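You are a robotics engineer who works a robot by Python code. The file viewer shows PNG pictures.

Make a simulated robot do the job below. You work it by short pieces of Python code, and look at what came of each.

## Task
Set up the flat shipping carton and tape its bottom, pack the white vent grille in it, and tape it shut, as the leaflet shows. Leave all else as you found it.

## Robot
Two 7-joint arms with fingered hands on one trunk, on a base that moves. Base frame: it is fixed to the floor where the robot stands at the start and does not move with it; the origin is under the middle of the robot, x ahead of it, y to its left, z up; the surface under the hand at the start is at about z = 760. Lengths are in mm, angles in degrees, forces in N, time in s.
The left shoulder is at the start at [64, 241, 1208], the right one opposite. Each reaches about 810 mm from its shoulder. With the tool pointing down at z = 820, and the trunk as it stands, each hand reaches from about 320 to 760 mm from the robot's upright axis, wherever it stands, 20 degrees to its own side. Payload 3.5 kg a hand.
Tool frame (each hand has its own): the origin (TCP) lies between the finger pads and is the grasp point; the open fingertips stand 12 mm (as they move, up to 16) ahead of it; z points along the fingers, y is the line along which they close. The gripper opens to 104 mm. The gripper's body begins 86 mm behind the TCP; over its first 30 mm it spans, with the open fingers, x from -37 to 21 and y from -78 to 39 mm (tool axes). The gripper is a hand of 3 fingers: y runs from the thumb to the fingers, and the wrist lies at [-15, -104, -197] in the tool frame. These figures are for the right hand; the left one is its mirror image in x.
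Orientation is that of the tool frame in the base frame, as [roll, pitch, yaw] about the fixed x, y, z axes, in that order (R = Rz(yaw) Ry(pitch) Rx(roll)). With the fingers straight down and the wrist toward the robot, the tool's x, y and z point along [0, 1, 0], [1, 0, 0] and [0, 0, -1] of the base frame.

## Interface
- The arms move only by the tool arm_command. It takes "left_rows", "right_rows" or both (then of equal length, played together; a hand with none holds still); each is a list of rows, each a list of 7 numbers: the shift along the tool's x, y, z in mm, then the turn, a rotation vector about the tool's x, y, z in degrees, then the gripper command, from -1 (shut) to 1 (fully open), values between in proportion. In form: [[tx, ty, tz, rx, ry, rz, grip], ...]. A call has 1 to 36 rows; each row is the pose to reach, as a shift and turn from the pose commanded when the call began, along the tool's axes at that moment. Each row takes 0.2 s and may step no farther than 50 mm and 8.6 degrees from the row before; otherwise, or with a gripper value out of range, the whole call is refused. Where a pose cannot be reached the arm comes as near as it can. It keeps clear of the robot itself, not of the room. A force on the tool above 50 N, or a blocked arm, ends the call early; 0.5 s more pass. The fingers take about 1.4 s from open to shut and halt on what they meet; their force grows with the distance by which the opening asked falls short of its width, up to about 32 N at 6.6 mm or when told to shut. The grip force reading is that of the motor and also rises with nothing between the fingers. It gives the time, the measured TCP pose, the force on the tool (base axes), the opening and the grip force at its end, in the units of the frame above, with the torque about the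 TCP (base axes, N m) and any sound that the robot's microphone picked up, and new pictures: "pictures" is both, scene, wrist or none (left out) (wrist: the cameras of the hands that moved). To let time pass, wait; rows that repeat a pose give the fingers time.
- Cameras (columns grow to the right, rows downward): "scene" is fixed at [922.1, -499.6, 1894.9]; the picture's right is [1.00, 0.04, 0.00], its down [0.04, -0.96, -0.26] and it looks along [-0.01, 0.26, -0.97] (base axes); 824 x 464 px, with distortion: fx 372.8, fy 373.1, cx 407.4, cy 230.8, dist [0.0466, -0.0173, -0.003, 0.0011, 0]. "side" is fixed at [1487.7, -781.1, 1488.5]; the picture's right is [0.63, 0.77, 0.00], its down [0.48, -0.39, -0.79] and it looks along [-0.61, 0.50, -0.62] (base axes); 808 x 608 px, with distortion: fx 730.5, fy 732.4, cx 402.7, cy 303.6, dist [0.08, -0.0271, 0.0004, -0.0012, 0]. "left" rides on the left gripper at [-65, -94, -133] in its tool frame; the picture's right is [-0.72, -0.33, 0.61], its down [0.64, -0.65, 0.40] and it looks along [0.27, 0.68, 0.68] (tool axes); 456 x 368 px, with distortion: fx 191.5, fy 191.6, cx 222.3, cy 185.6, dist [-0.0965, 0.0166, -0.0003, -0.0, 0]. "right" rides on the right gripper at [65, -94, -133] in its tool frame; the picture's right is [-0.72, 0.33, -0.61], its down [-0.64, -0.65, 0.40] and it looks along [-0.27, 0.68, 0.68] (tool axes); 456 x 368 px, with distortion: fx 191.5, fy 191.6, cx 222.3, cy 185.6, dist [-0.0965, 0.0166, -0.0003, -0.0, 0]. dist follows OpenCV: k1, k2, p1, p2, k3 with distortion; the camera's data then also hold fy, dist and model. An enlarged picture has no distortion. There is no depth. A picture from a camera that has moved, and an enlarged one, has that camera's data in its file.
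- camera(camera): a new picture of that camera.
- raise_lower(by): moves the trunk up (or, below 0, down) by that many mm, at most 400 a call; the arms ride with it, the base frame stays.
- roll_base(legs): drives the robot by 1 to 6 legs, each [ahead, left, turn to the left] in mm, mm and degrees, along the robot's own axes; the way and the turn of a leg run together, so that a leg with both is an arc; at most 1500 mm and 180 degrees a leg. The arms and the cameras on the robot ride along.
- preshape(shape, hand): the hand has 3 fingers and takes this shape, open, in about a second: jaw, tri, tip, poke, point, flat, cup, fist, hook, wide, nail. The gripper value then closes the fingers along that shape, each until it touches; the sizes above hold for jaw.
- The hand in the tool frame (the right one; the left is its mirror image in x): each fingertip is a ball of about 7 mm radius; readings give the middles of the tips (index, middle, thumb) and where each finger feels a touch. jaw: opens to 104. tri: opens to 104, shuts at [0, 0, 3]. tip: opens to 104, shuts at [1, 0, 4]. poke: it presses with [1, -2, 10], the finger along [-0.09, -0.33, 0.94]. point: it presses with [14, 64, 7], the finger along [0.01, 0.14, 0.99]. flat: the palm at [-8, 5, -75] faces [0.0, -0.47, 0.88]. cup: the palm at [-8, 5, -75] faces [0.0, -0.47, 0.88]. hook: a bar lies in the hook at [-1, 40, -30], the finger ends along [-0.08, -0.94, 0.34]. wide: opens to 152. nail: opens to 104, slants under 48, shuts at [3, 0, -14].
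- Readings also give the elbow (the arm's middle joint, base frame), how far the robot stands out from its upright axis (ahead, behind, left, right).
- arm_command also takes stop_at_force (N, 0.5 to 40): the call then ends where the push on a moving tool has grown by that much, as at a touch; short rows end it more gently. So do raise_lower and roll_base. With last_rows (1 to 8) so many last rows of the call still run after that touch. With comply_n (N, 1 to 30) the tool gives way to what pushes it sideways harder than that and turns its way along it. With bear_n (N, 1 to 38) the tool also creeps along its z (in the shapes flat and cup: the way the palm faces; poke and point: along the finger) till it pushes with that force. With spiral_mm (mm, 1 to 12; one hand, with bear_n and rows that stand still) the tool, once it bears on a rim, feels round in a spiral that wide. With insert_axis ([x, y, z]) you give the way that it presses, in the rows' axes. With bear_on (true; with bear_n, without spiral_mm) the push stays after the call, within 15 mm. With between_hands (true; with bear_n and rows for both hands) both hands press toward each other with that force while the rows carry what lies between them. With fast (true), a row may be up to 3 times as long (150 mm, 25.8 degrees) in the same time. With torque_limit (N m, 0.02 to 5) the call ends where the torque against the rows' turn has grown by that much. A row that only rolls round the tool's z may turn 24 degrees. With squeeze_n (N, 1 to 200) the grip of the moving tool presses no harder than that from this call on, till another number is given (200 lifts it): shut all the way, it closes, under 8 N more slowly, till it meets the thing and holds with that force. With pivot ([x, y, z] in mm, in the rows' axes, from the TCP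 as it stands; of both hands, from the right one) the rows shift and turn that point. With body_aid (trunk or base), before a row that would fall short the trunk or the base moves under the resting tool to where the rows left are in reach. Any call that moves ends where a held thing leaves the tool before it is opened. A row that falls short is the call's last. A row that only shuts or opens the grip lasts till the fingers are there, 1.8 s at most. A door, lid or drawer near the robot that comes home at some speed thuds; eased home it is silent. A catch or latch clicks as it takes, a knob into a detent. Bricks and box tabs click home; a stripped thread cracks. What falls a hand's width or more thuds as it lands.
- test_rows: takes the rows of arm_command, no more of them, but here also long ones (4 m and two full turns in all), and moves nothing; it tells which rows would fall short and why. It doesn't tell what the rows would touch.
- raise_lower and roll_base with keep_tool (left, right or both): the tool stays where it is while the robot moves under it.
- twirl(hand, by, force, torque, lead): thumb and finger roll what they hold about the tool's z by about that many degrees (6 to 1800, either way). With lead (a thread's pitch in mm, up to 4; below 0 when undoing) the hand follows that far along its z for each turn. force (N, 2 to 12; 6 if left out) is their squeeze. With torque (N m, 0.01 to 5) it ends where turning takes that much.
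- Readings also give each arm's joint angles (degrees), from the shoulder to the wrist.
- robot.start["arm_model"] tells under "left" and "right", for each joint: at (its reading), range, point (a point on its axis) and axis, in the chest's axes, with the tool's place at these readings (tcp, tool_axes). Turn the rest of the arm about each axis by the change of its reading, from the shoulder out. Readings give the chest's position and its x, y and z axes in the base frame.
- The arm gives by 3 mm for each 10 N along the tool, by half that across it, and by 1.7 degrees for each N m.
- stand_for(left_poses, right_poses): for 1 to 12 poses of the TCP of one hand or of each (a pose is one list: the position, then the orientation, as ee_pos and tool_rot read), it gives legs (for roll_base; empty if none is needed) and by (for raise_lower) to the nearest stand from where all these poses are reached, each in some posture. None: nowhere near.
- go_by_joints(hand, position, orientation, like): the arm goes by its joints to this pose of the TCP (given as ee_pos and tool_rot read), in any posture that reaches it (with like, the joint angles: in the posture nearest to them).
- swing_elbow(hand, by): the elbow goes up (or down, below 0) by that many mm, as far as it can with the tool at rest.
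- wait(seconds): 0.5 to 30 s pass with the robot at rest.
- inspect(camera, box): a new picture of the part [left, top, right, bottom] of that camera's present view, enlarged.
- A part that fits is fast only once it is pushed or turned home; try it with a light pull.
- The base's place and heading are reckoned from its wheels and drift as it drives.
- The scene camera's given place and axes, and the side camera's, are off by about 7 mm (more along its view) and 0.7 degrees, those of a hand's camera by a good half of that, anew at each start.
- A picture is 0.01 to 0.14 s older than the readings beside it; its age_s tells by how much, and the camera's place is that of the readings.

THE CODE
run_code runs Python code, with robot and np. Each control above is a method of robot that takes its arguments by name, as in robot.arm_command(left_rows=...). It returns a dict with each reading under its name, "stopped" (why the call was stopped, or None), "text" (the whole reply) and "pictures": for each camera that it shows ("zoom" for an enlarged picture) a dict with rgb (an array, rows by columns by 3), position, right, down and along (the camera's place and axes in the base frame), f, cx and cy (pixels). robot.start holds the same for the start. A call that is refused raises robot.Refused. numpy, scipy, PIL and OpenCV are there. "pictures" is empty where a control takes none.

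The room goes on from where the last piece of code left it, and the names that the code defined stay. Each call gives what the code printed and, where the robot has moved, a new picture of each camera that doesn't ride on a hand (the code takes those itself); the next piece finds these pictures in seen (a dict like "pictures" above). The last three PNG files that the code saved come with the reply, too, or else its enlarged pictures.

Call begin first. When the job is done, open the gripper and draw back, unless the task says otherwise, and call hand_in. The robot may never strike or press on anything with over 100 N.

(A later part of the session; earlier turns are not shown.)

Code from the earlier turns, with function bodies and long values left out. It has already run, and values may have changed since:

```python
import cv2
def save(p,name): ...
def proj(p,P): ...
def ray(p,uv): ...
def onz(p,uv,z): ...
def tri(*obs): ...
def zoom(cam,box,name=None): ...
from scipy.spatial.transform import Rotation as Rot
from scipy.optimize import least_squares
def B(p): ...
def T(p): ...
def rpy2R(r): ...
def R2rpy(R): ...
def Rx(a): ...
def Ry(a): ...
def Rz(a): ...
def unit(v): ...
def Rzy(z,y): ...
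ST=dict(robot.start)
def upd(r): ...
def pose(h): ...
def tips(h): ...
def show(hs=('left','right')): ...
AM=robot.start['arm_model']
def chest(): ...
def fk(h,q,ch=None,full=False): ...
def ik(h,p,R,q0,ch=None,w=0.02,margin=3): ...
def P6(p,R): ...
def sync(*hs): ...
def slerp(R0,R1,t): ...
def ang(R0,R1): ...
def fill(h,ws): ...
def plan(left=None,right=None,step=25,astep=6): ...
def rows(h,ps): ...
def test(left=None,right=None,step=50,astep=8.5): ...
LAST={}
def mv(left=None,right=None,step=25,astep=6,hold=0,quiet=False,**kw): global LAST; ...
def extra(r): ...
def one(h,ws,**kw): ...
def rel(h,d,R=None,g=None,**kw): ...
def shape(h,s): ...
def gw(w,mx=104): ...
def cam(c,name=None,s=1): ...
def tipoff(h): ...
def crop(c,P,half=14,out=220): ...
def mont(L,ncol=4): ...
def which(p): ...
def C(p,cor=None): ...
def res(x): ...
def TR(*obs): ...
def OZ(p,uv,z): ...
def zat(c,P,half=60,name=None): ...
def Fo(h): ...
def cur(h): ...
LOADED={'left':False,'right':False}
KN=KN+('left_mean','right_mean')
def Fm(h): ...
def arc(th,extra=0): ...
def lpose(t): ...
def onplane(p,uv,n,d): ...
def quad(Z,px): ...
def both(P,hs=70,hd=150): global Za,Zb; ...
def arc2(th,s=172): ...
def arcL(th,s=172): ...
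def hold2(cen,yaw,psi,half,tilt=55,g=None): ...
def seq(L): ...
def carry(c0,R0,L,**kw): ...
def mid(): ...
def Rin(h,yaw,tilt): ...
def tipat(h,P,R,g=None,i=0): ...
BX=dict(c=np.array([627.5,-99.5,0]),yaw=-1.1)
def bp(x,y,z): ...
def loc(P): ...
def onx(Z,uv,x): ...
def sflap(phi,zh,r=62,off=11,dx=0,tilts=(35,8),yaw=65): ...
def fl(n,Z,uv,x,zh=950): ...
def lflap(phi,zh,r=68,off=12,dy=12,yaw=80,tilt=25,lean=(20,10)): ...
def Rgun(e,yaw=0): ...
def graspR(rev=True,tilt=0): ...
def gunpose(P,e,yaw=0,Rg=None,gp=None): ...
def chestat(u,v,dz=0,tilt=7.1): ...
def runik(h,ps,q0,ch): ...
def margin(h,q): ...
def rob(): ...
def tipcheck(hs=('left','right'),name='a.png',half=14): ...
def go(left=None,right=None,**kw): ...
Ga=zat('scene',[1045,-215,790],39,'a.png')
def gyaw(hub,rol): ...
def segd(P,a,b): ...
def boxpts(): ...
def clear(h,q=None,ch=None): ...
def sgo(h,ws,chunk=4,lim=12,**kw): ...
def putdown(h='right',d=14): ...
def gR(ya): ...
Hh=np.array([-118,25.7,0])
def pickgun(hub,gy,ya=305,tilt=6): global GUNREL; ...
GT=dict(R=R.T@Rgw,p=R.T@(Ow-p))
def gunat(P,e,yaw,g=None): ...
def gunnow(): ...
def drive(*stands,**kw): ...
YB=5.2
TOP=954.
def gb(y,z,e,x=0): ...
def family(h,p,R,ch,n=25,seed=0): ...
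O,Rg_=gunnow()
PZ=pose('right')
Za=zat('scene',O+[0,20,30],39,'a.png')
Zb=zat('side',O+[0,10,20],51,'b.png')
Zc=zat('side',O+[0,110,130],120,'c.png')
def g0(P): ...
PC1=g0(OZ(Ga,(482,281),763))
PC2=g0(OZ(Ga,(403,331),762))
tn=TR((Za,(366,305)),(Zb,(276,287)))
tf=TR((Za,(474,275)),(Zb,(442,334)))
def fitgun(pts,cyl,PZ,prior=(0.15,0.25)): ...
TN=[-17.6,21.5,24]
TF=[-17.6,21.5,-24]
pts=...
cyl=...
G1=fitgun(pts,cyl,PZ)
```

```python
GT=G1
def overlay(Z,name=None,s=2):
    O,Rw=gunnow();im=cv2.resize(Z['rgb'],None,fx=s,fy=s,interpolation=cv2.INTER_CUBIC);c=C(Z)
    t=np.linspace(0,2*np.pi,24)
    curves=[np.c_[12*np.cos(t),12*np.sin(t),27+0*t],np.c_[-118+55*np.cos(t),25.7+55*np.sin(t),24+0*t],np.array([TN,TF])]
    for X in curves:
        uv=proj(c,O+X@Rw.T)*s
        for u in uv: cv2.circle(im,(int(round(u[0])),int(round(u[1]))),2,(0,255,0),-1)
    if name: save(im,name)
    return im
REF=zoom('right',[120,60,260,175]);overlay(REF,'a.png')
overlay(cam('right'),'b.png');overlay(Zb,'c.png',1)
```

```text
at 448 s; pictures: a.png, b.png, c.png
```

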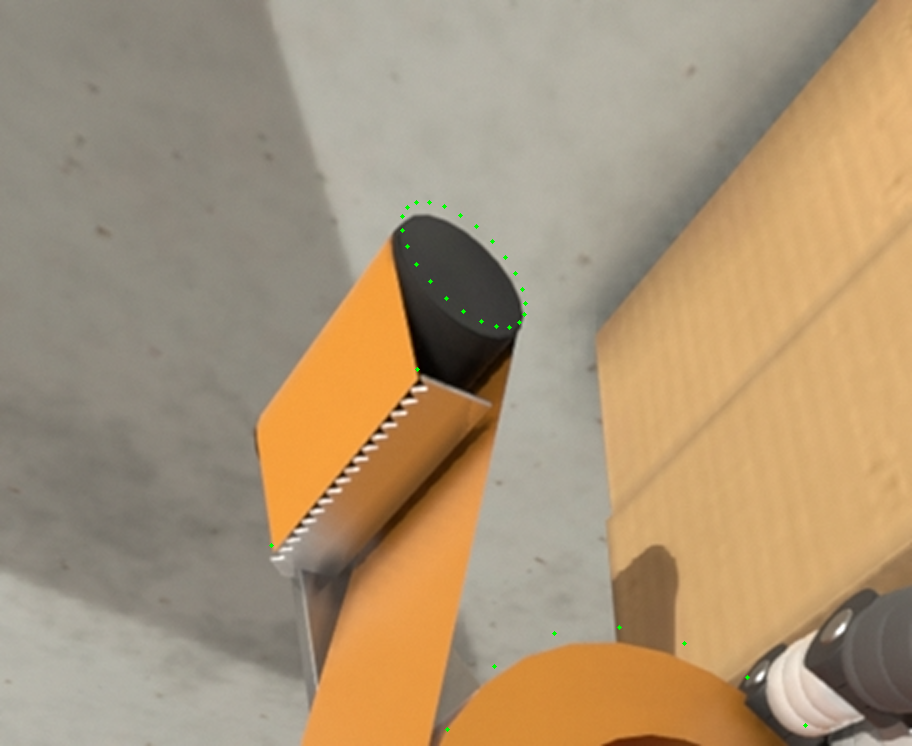

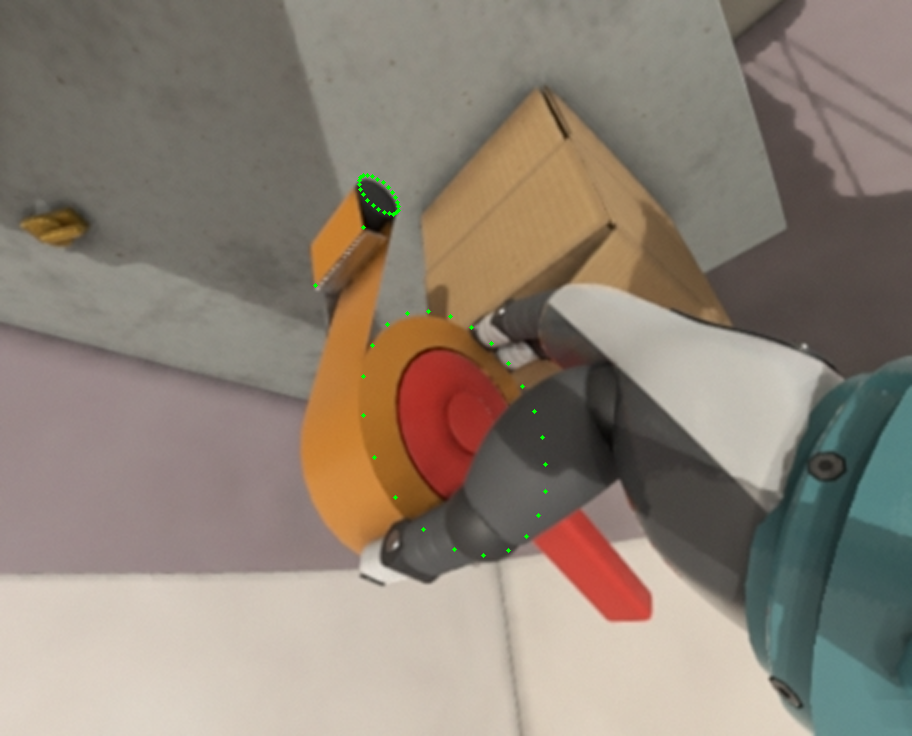

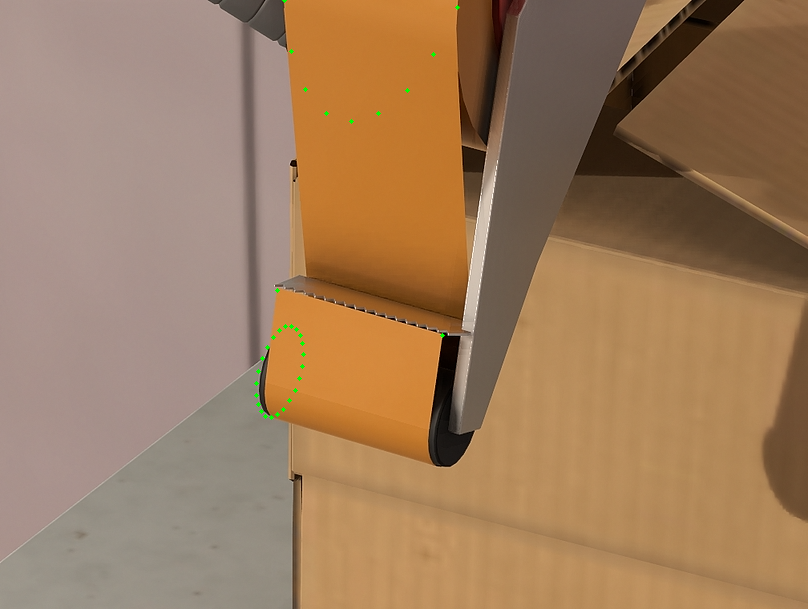

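```python
sgo('right',[gb(-215,0,100)],step=15,astep=5)
RA=Rz(YB)@Rin('left',78,25)
LOADED['left']=False
mv(left=(None,None,-1),hold=7,quiet=True);print(ST['left_fingertips'])
def lhold(z,y=98):
    c=np.array(ST['left_fingertips'])[:2].mean(0);return (bp(0,y,z)-RA@c,RA)
print(test(left=[lhold(1025),lhold(960)]).split('\n')[0])
if sgo('left',[lhold(1020)],step=15):
    LOADED['left']=True
    mv(left=lhold(966),step=4,hold=3,stop_at_force=14);print(Fm('left'),[loc(t) for t in tips('left')])
both(bp(0,0,954),60,125)
```

```text
right p [ 650.1 -370.  1066.5] z [0.99, 0.16, 0.04] y [-0.15, 0.96, -0.24] F [ 0.2 -0.2 -4. ] M [-0.06, 0.01, 0.03] w 100.1 gf 32.1 q [7, 55, 11, 99, 117, -41, -161] elb [197.0, -520.0, 1047.0]
  clear {'leaf': 161, 'box': 257, 'wall': 686, 'table': 293} right_touch: [[7.1, 60.5, -16.5], [-10.2, 58.0, 3.6], [1.7, -45.5, -20.2]]
[[-6.4, 2.1, 3.9], [10.6, 0.1, 2.3], [2.4, -1.3, 0.5]]
every row is in reach
left p [ 621.4   -0.6 1022.4] z [0.13, -0.4, -0.91] y [0.27, -0.87, 0.42] F [-0.1 -0.3 -0.1] M [-0.02, 0.01, 0.01] w 0.0 gf 32.4 q [68, 10, -42, 64, 89, -65, -50] elb [330.0, 271.0, 1085.0]
  clear {'leaf': 734, 'box': 170, 'wall': 138, 'table': 348} right_touch: [[7.2, 60.0, -15.9], [-9.3, 58.3, 4.6], [1.8, -45.7, -20.0]]
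   right_touch: [[7.1, 60.2, -15.6], [-8.8, 57.9, 4.3], [2.5, -45.8, -20.5]]
left p [621.3   1.  969.8] z [0.13, -0.4, -0.91] y [0.27, -0.86, 0.42] F [ 0.3 -0.4  3.7] M [-0.04, -0.02, -0.01] w 0.0 gf 31.6 q [64, 9, -42, 61, 89, -63, -57] elb [318.0, 263.0, 1063.0]
[0.5 0.3 4.1] [array([ -5.6,  96.2, 967.1]), array([ 10.5, 102.3, 967.8]), array([  2. , 102.5, 968.8])]
at 463 s; pictures: scene, side, a.png, b.png
```

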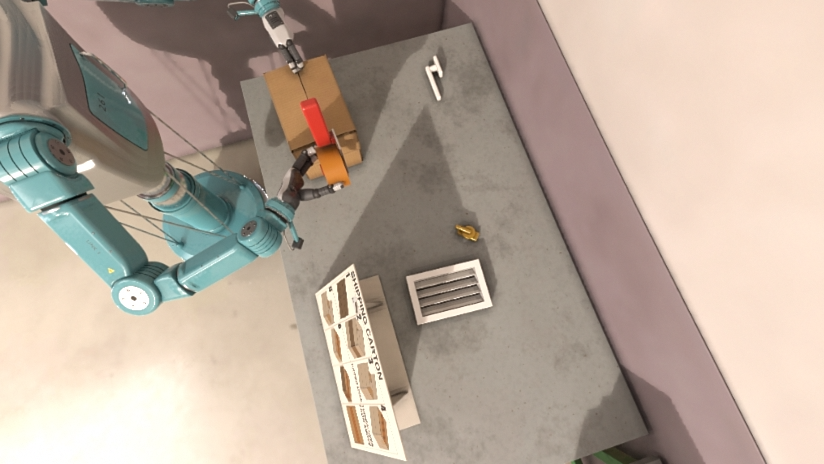

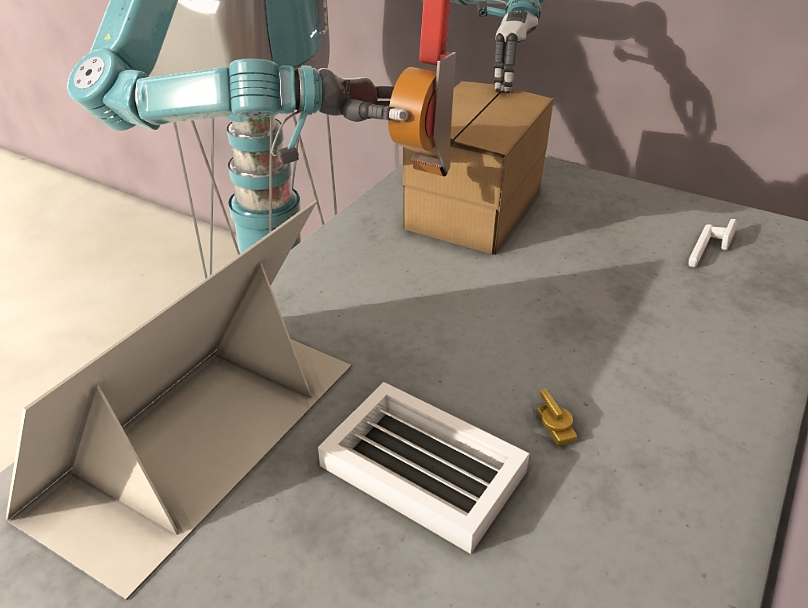

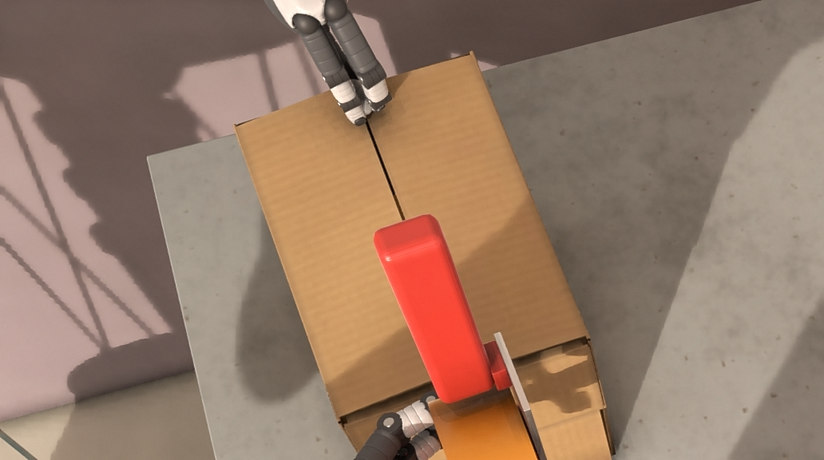

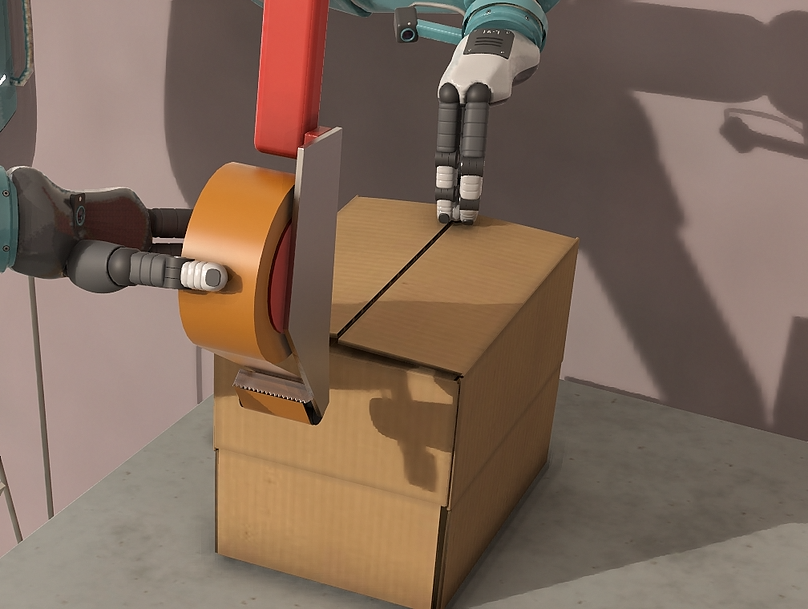

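```python
KN=KN+('right_touch',)
def press(h,F,n=8,k=0.55):
    for i in range(n):
        f=Fm(h)[2]
        if abs(f-F)<1.3:break
        rel(h,[0,0,-np.clip((F-f)*k,-3,3)],step=1.5,hold=3,quiet=True)
    print(h,pose(h)[0],Fm(h))
press('left',13)
print([loc(t) for t in tips('left')])
both(bp(0,0,954),60,125)
```

```text
left [621.5   0.  963.9] [-1.3  1.2 12.8]
[array([ -5.5,  95.2, 961.2]), array([ 10.5, 101.3, 961.9]), array([  2.4, 100.4, 963.5])]
at 468 s; pictures: scene, side, a.png, b.png
```

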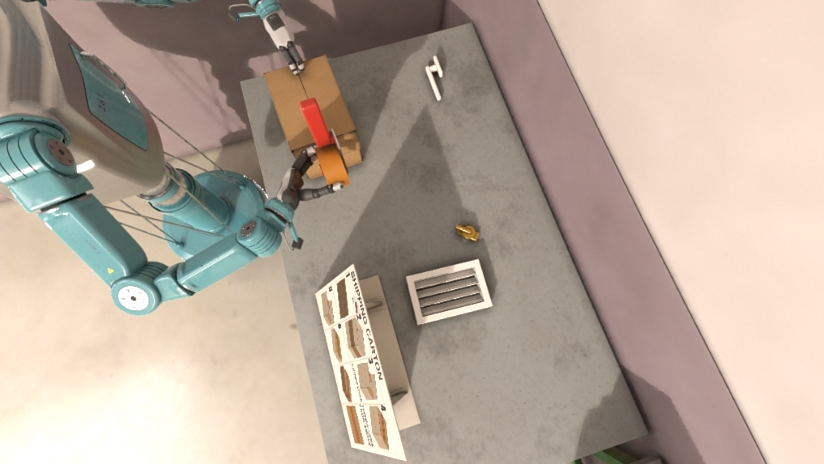

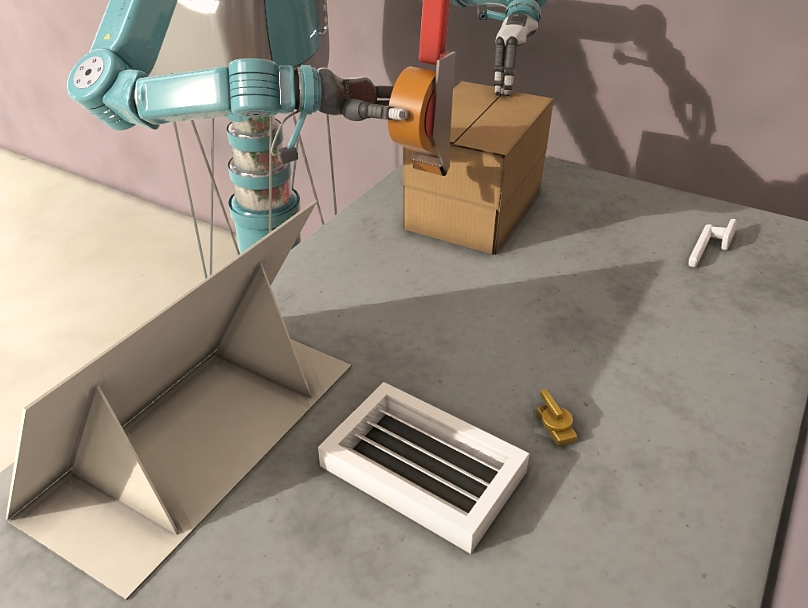

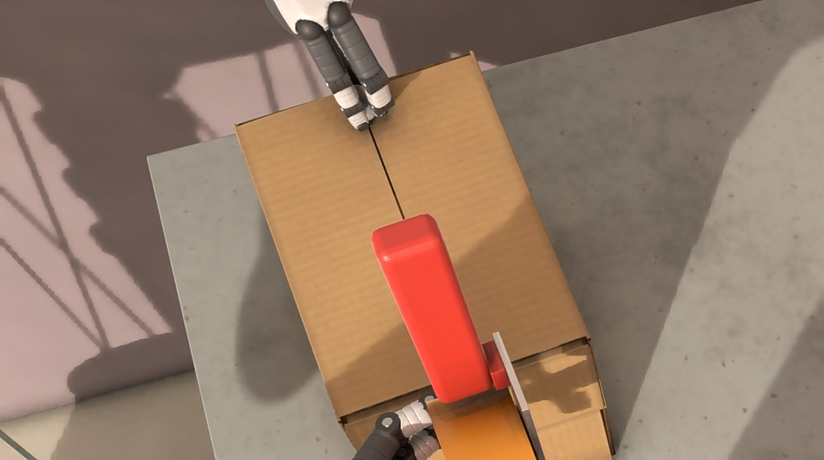

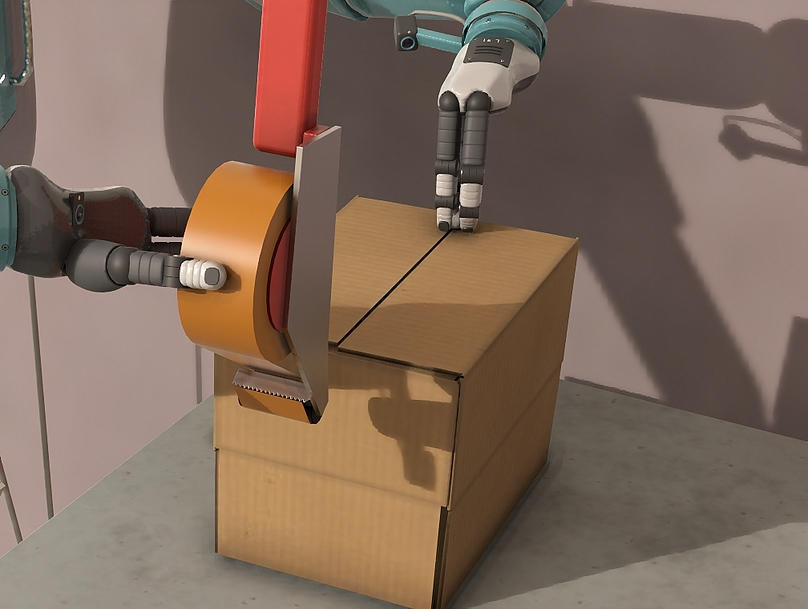

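```python
for n,a,b in [('FR',(589,340),(462,377)),('FL',(472,53),(578,238)),('NL',(235,125),(358,196)),('FRlow',(605,409),(448,508))]: print(n,loc(TR((Za,a),(Zb,b))[0]))
print('NR',loc(OZ(Za,(339,420),953)),'seam',loc(OZ(Za,(371,128),954)),loc(OZ(Za,(403,218),954)),loc(OZ(Zb,(338,347),954)))
print(test(right=[gb(-160,-48,110),gb(-146,-48,110),gb(-146,0,108),gb(-133,12,106),gb(0,12,95)]).split('\n')[0])
go(right=[gb(-175,-48,110),gb(-156,-48,110)],step=8,astep=3,hold=3);print(Fm('right'),loc(gunnow()[0]))
overlay(zoom('right',[120,60,260,175]),'a.png');overlay(zat('side',gunnow()[0]+[0,0,20],70),'b.png',1)
```

```text
FR [  91.7 -132.   952.7]
FL [ 91.9 128.9 952.1]
NL [-92.4 133.7 951.4]
FRlow [  91.3 -134.5  853.2]
NR [ -92.8 -126.8  953. ] seam [  0.5  91.8 954. ] [ -1.1  10.3 954. ] [   1.8 -129.6  954. ]
every row is in reach
right p [ 645.  -328.5 1006. ] z [0.99, 0.15, 0.05] y [-0.15, 0.99, -0.07] F [ 0.   0.1 -4.3] M [-0.05, 0.02, -0.01] w 100.2 gf 31.8 q [8, 38, 11, 97, 114, -44, -166] elb [192.0, -461.0, 975.0]
[-0.2  0.1 -4.4] [   0.  -156.   904.2]
at 471 s; pictures: scene, side, a.png, b.png
```

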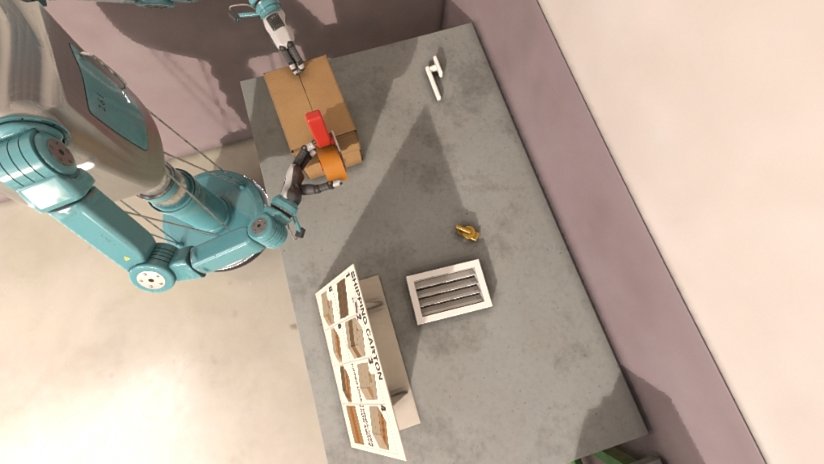

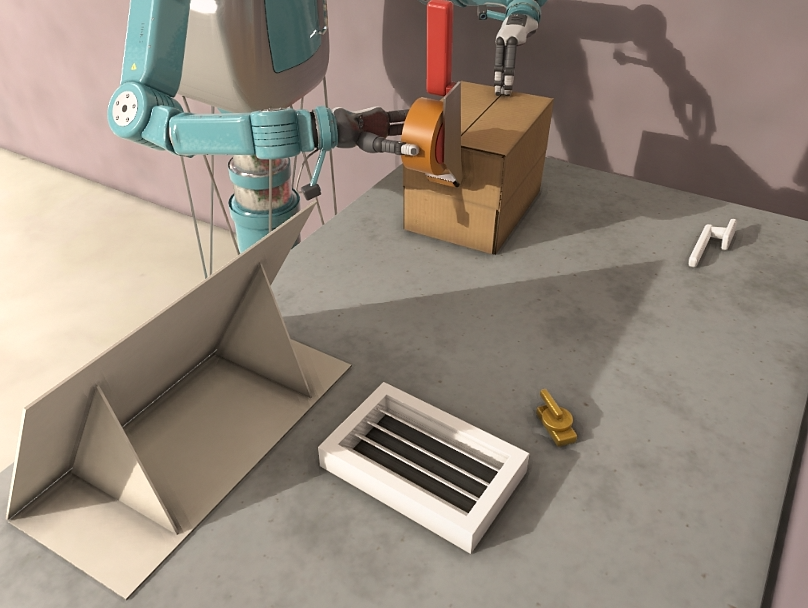

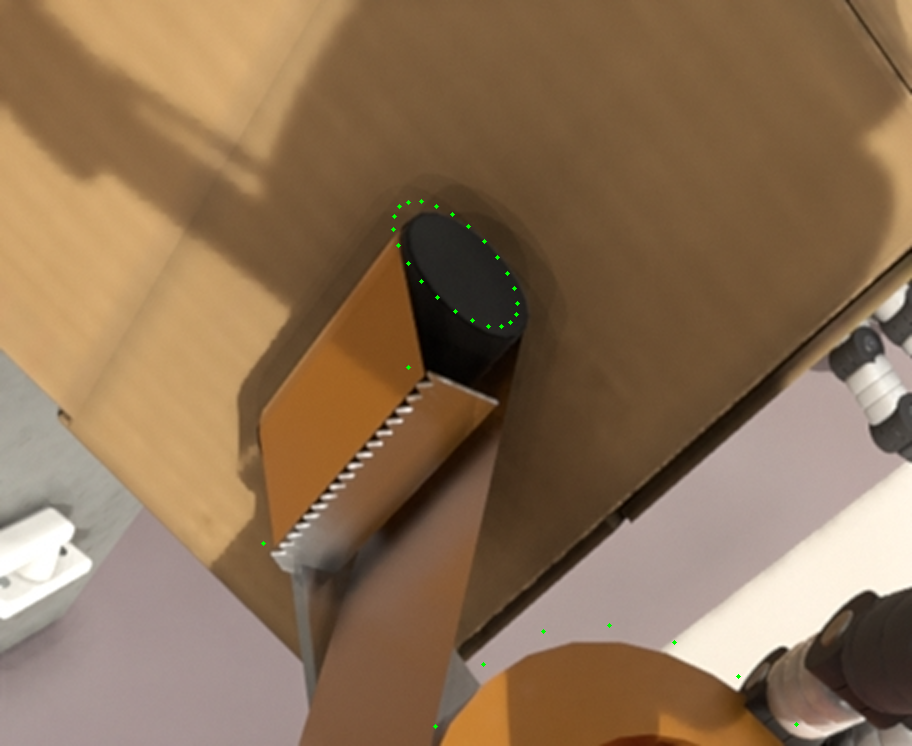

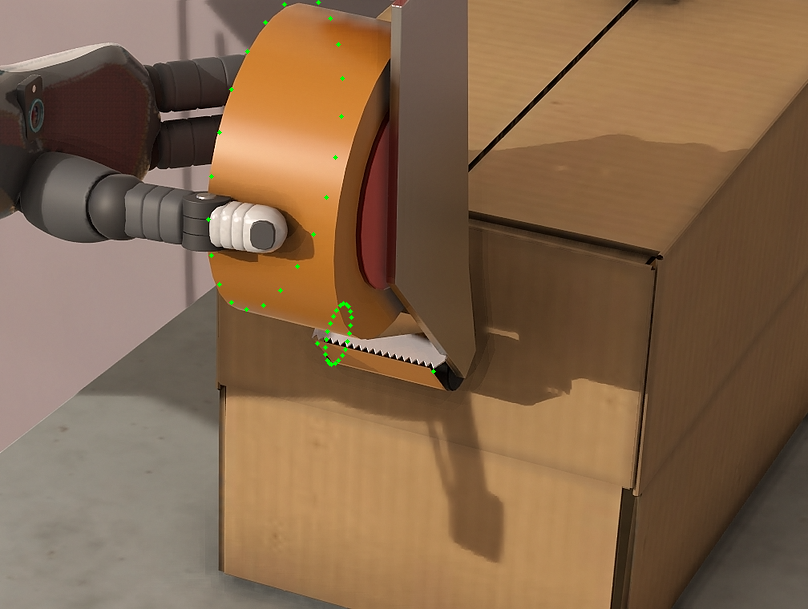

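```python
LOADED['right']=True
W=np.array([0,0,-4.2])
def Fb(): return Rz(BX['yaw']).T@(Fm('right')-W)
def st(tag=''): print(tag,'roller',loc(gunnow()[0])-[0,0,TOP],'F',Fb(),'M',np.round(Rz(BX['yaw']).T@T(ST['right_wrist_torque']),2).tolist(),'L',Fm('left'),'w',ST['right_gripper_width'],extra(LAST))
for y in(-149,-146,-144,-142.5,-141,-139.5):
    mv(right=gb(y,-48,110),step=2,hold=3,quiet=True);st(y)
    if Fb()[1]<-3.5:break
YW=y
def look(a='a.png',b='b.png',half=70):
    overlay(zoom('right',[100,40,280,185]),a);zat('side',gunnow()[0]+[0,0,10],half,b)
look()
```

```text
-149 roller [  -0.2 -149.4  -48.7] F [-0.1  0.1 -0. ] M [-0.05, 0.03, 0.05] L [-1.1  1.  13. ] w 100.2 
-146 roller [  -0.6 -147.2  -47.8] F [0.2 0.3 0.4] M [-0.06, 0.01, 0.0] L [-0.8  1.  13.2] w 99.6 
-144 roller [   0.4 -144.8  -49.6] F [-0.  -1.4 -0.1] M [-0.12, 0.05, -0.01] L [-0.8  1.6 13. ] w 100.1 
-142.5 roller [   1.8 -143.5  -48.8] F [-0.1 -1.9 -0.5] M [-0.28, 0.01, -0.03] L [-1.1  1.5 13. ] w 100.1 
-141 roller [   1.8 -144.   -50. ] F [ 0.2 -3.8  0.4] M [-0.39, 0.03, -0.05] L [-0.7  1.8 13.2] w 100.1
at 477 s; pictures: scene, side, a.png, b.png
```

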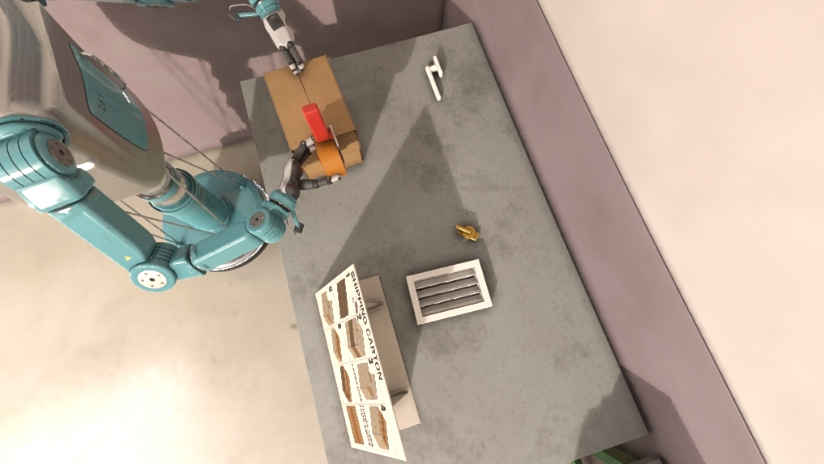

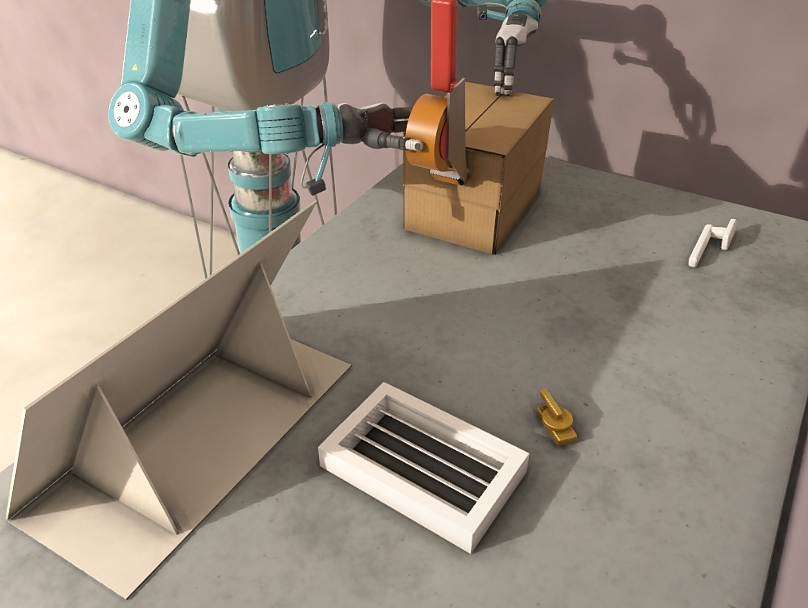

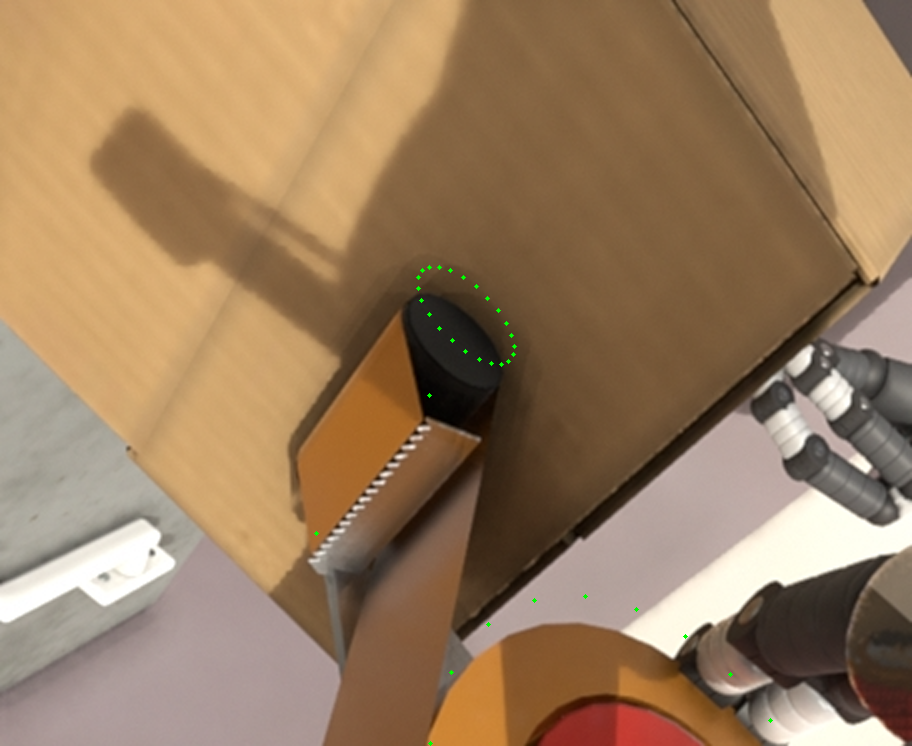

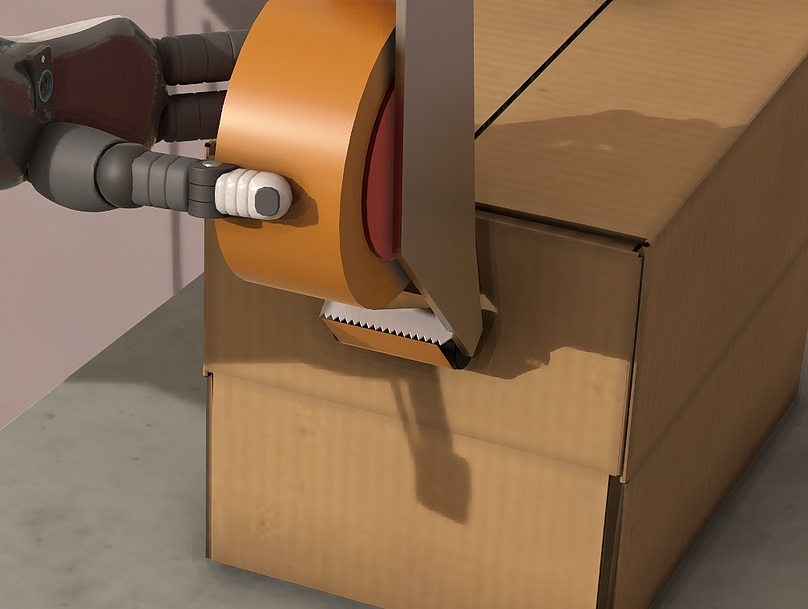

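```python
for z in(-43,-33):
    mv(right=gb(YW,z,110),step=2.5,hold=3,quiet=True,stop_at_force=10);st(z)
look()
```

```text
-43 roller [   2.1 -143.4  -44.7] F [ 0.2 -5.1 -0.4] M [-0.61, 0.05, -0.1] L [-1.   1.9 13. ] w 100.8 heard: rip
-33 roller [   2.  -144.6  -34.5] F [-0.2 -4.3 -0.3] M [-0.55, 0.04, -0.1] L [-0.6  1.8 12.7] w 100.8 heard: rip
at 480 s; pictures: scene, side, a.png, b.png
```

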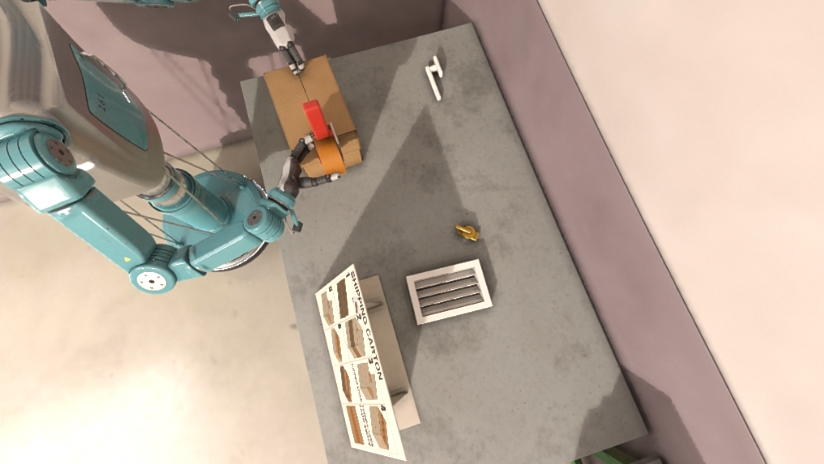

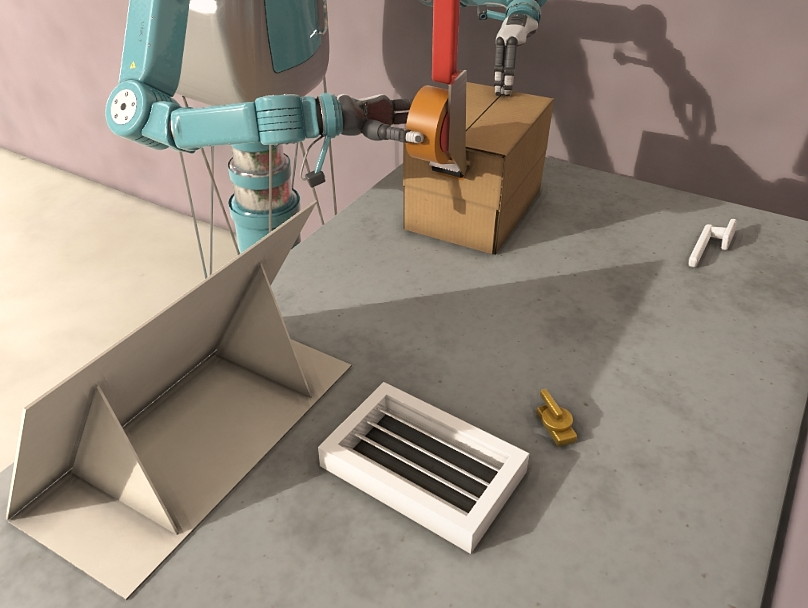

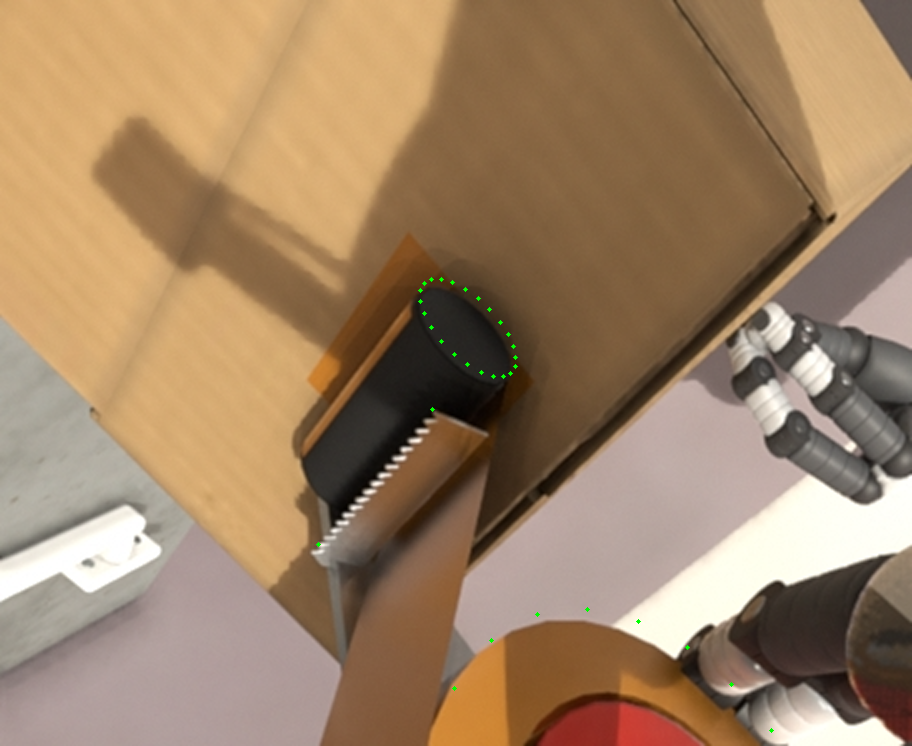

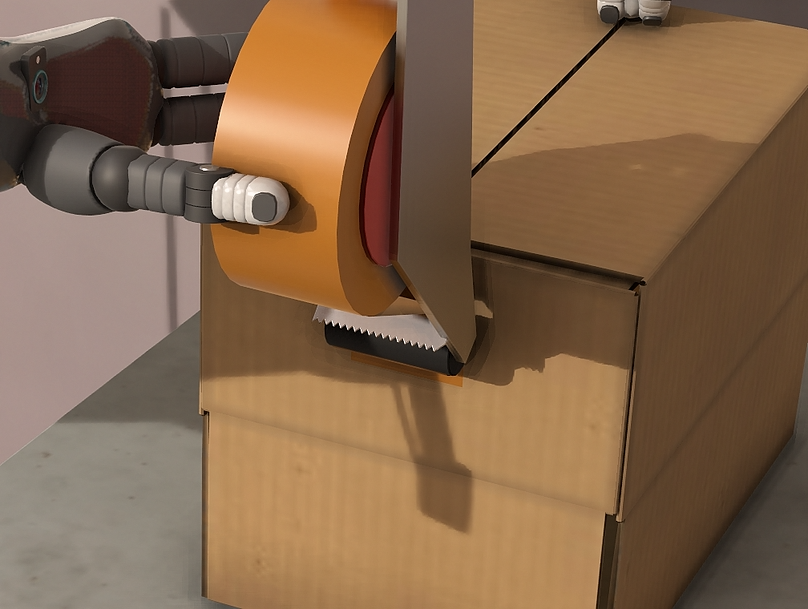

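```python
XG=-1.5
print(test(right=[gb(YW,-5,108,XG),gb(-131,9.5,105,XG),gb(0,9.5,95,XG)]).split('\n')[0])
for y,z,e in[(YW,-18,109),(YW,-6,108),(-140,1,107),(-137,6.5,106),(-132,9.5,105),(-122,10,104)]:
    mv(right=gb(y,z,e,XG),step=3,astep=2,hold=3,quiet=True,stop_at_force=10);st((y,z))
    if LAST['stopped']:break
look()
```

```text
every row is in reach
(-141, -18) roller [  -0.9 -145.6  -20.1] F [-0.1 -4.6 -0.6] M [-0.6, 0.02, -0.11] L [-0.6  2.2 13.4] w 100.8 heard: rip
(-141, -6) roller [  -0.1 -144.1   -5.9] F [-0.2 -4.8 -0.3] M [-0.63, 0.02, -0.12] L [-1.1  2.2 13.1] w 100.9 
(-140, 1) roller [  -0.7 -140.3    1.5] F [ 0.2 -2.9  3.1] M [-0.09, -0.0, -0.03] L [-0.5  1.  12.8] w 100.9 heard: rip
(-137, 6.5) roller [  -0.9 -138.6    6. ] F [-0.1 -2.1  1.6] M [-0.19, 0.02, -0.03] L [-0.6  1.2 12.6] w 100.1 
(-132, 9.5) roller [  -0.9 -130.1   10.6] F [0.1 0.2 1. ] M [0.05, 0.04, 0.0] L [-0.7  0.9 12.7] w 100.1 
(-122, 10) roller [  -1.2 -119.4   11.1] F [0.  0.  1.3] M [-0.01, 0.05, 0.01] L [-0.5  0.6 12.8] w 100.1
at 490 s; pictures: scene, side, a.png, b.png
```

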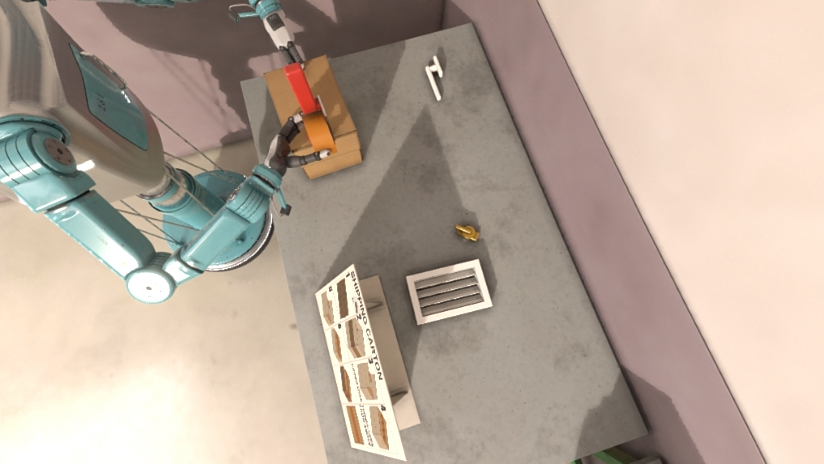

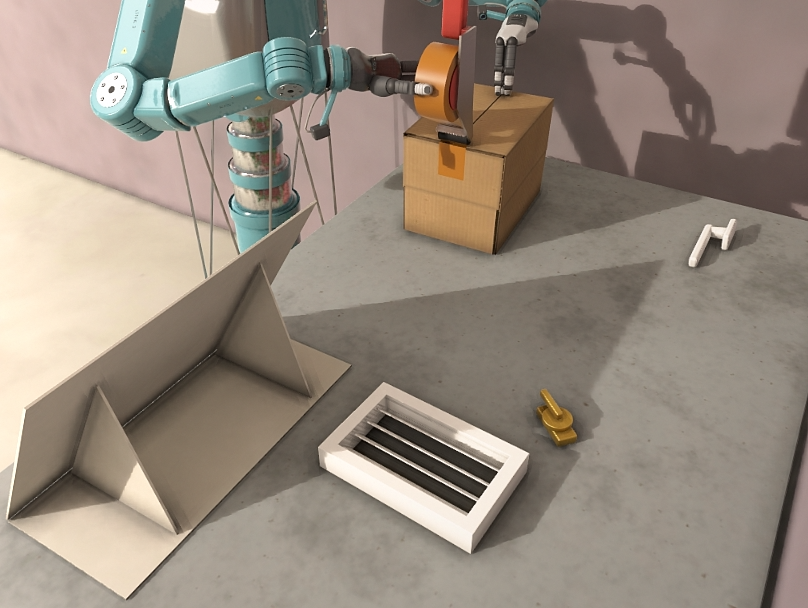

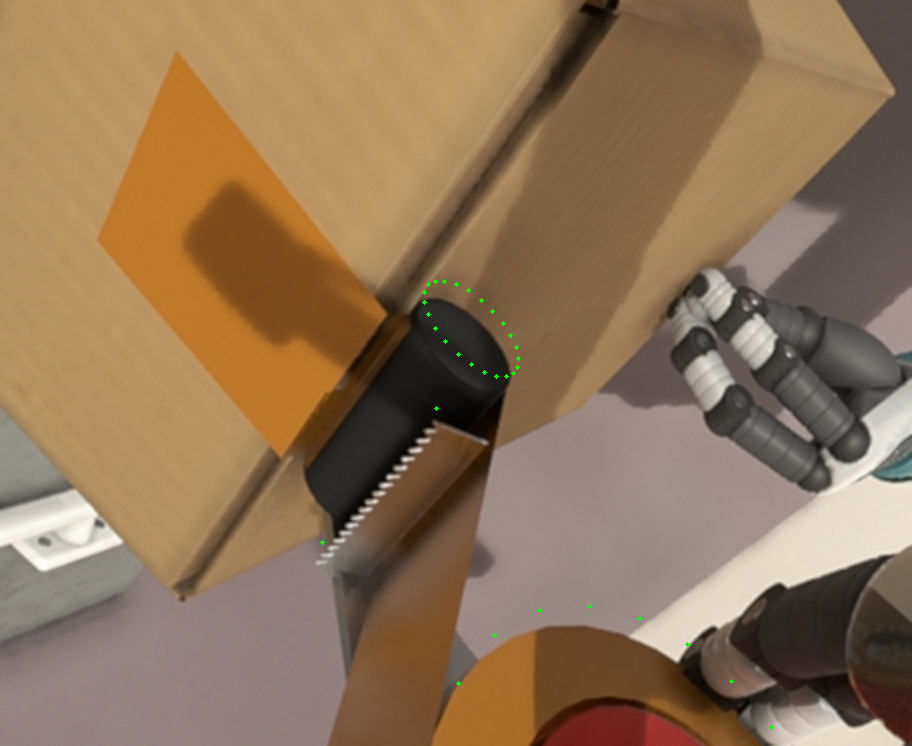

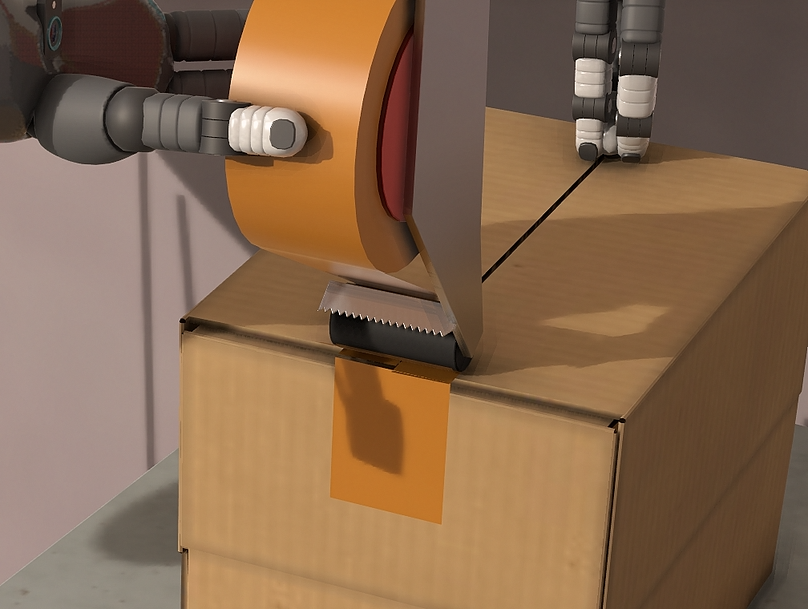

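```python
ZG=10.
for i in range(5):
    ZG-=1.0
    mv(right=gb(-123.5,ZG,104,XG),step=1,hold=3,quiet=True);st(ZG)
    if Fb()[2]>5.5:break
mv(right=gb(-95,ZG,102,XG),step=3,hold=3,quiet=True,stop_at_force=10);st()
look(half=55)
zat('side',bp(0,-125,TOP),51,'c.png')
```

```text
9.0 roller [  -0.7 -122.6   10.4] F [-0.1  0.4  4.4] M [0.25, 0.07, 0.02] L [ 0.   0.4 12.3] w 100.1 
8.0 roller [  -0.4 -122.5    7.7] F [ 0.  -0.1  5.6] M [0.31, 0.03, -0.01] L [ 0.3  0.7 11.9] w 100.1 
 roller [ -1.6 -92.8   9.1] F [-0.   0.1  3.8] M [0.18, 0.06, 0.03] L [-0.2  0.8 12.5] w 100.1 heard: rip
at 495 s; pictures: scene, side, a.png, b.png, c.png
```

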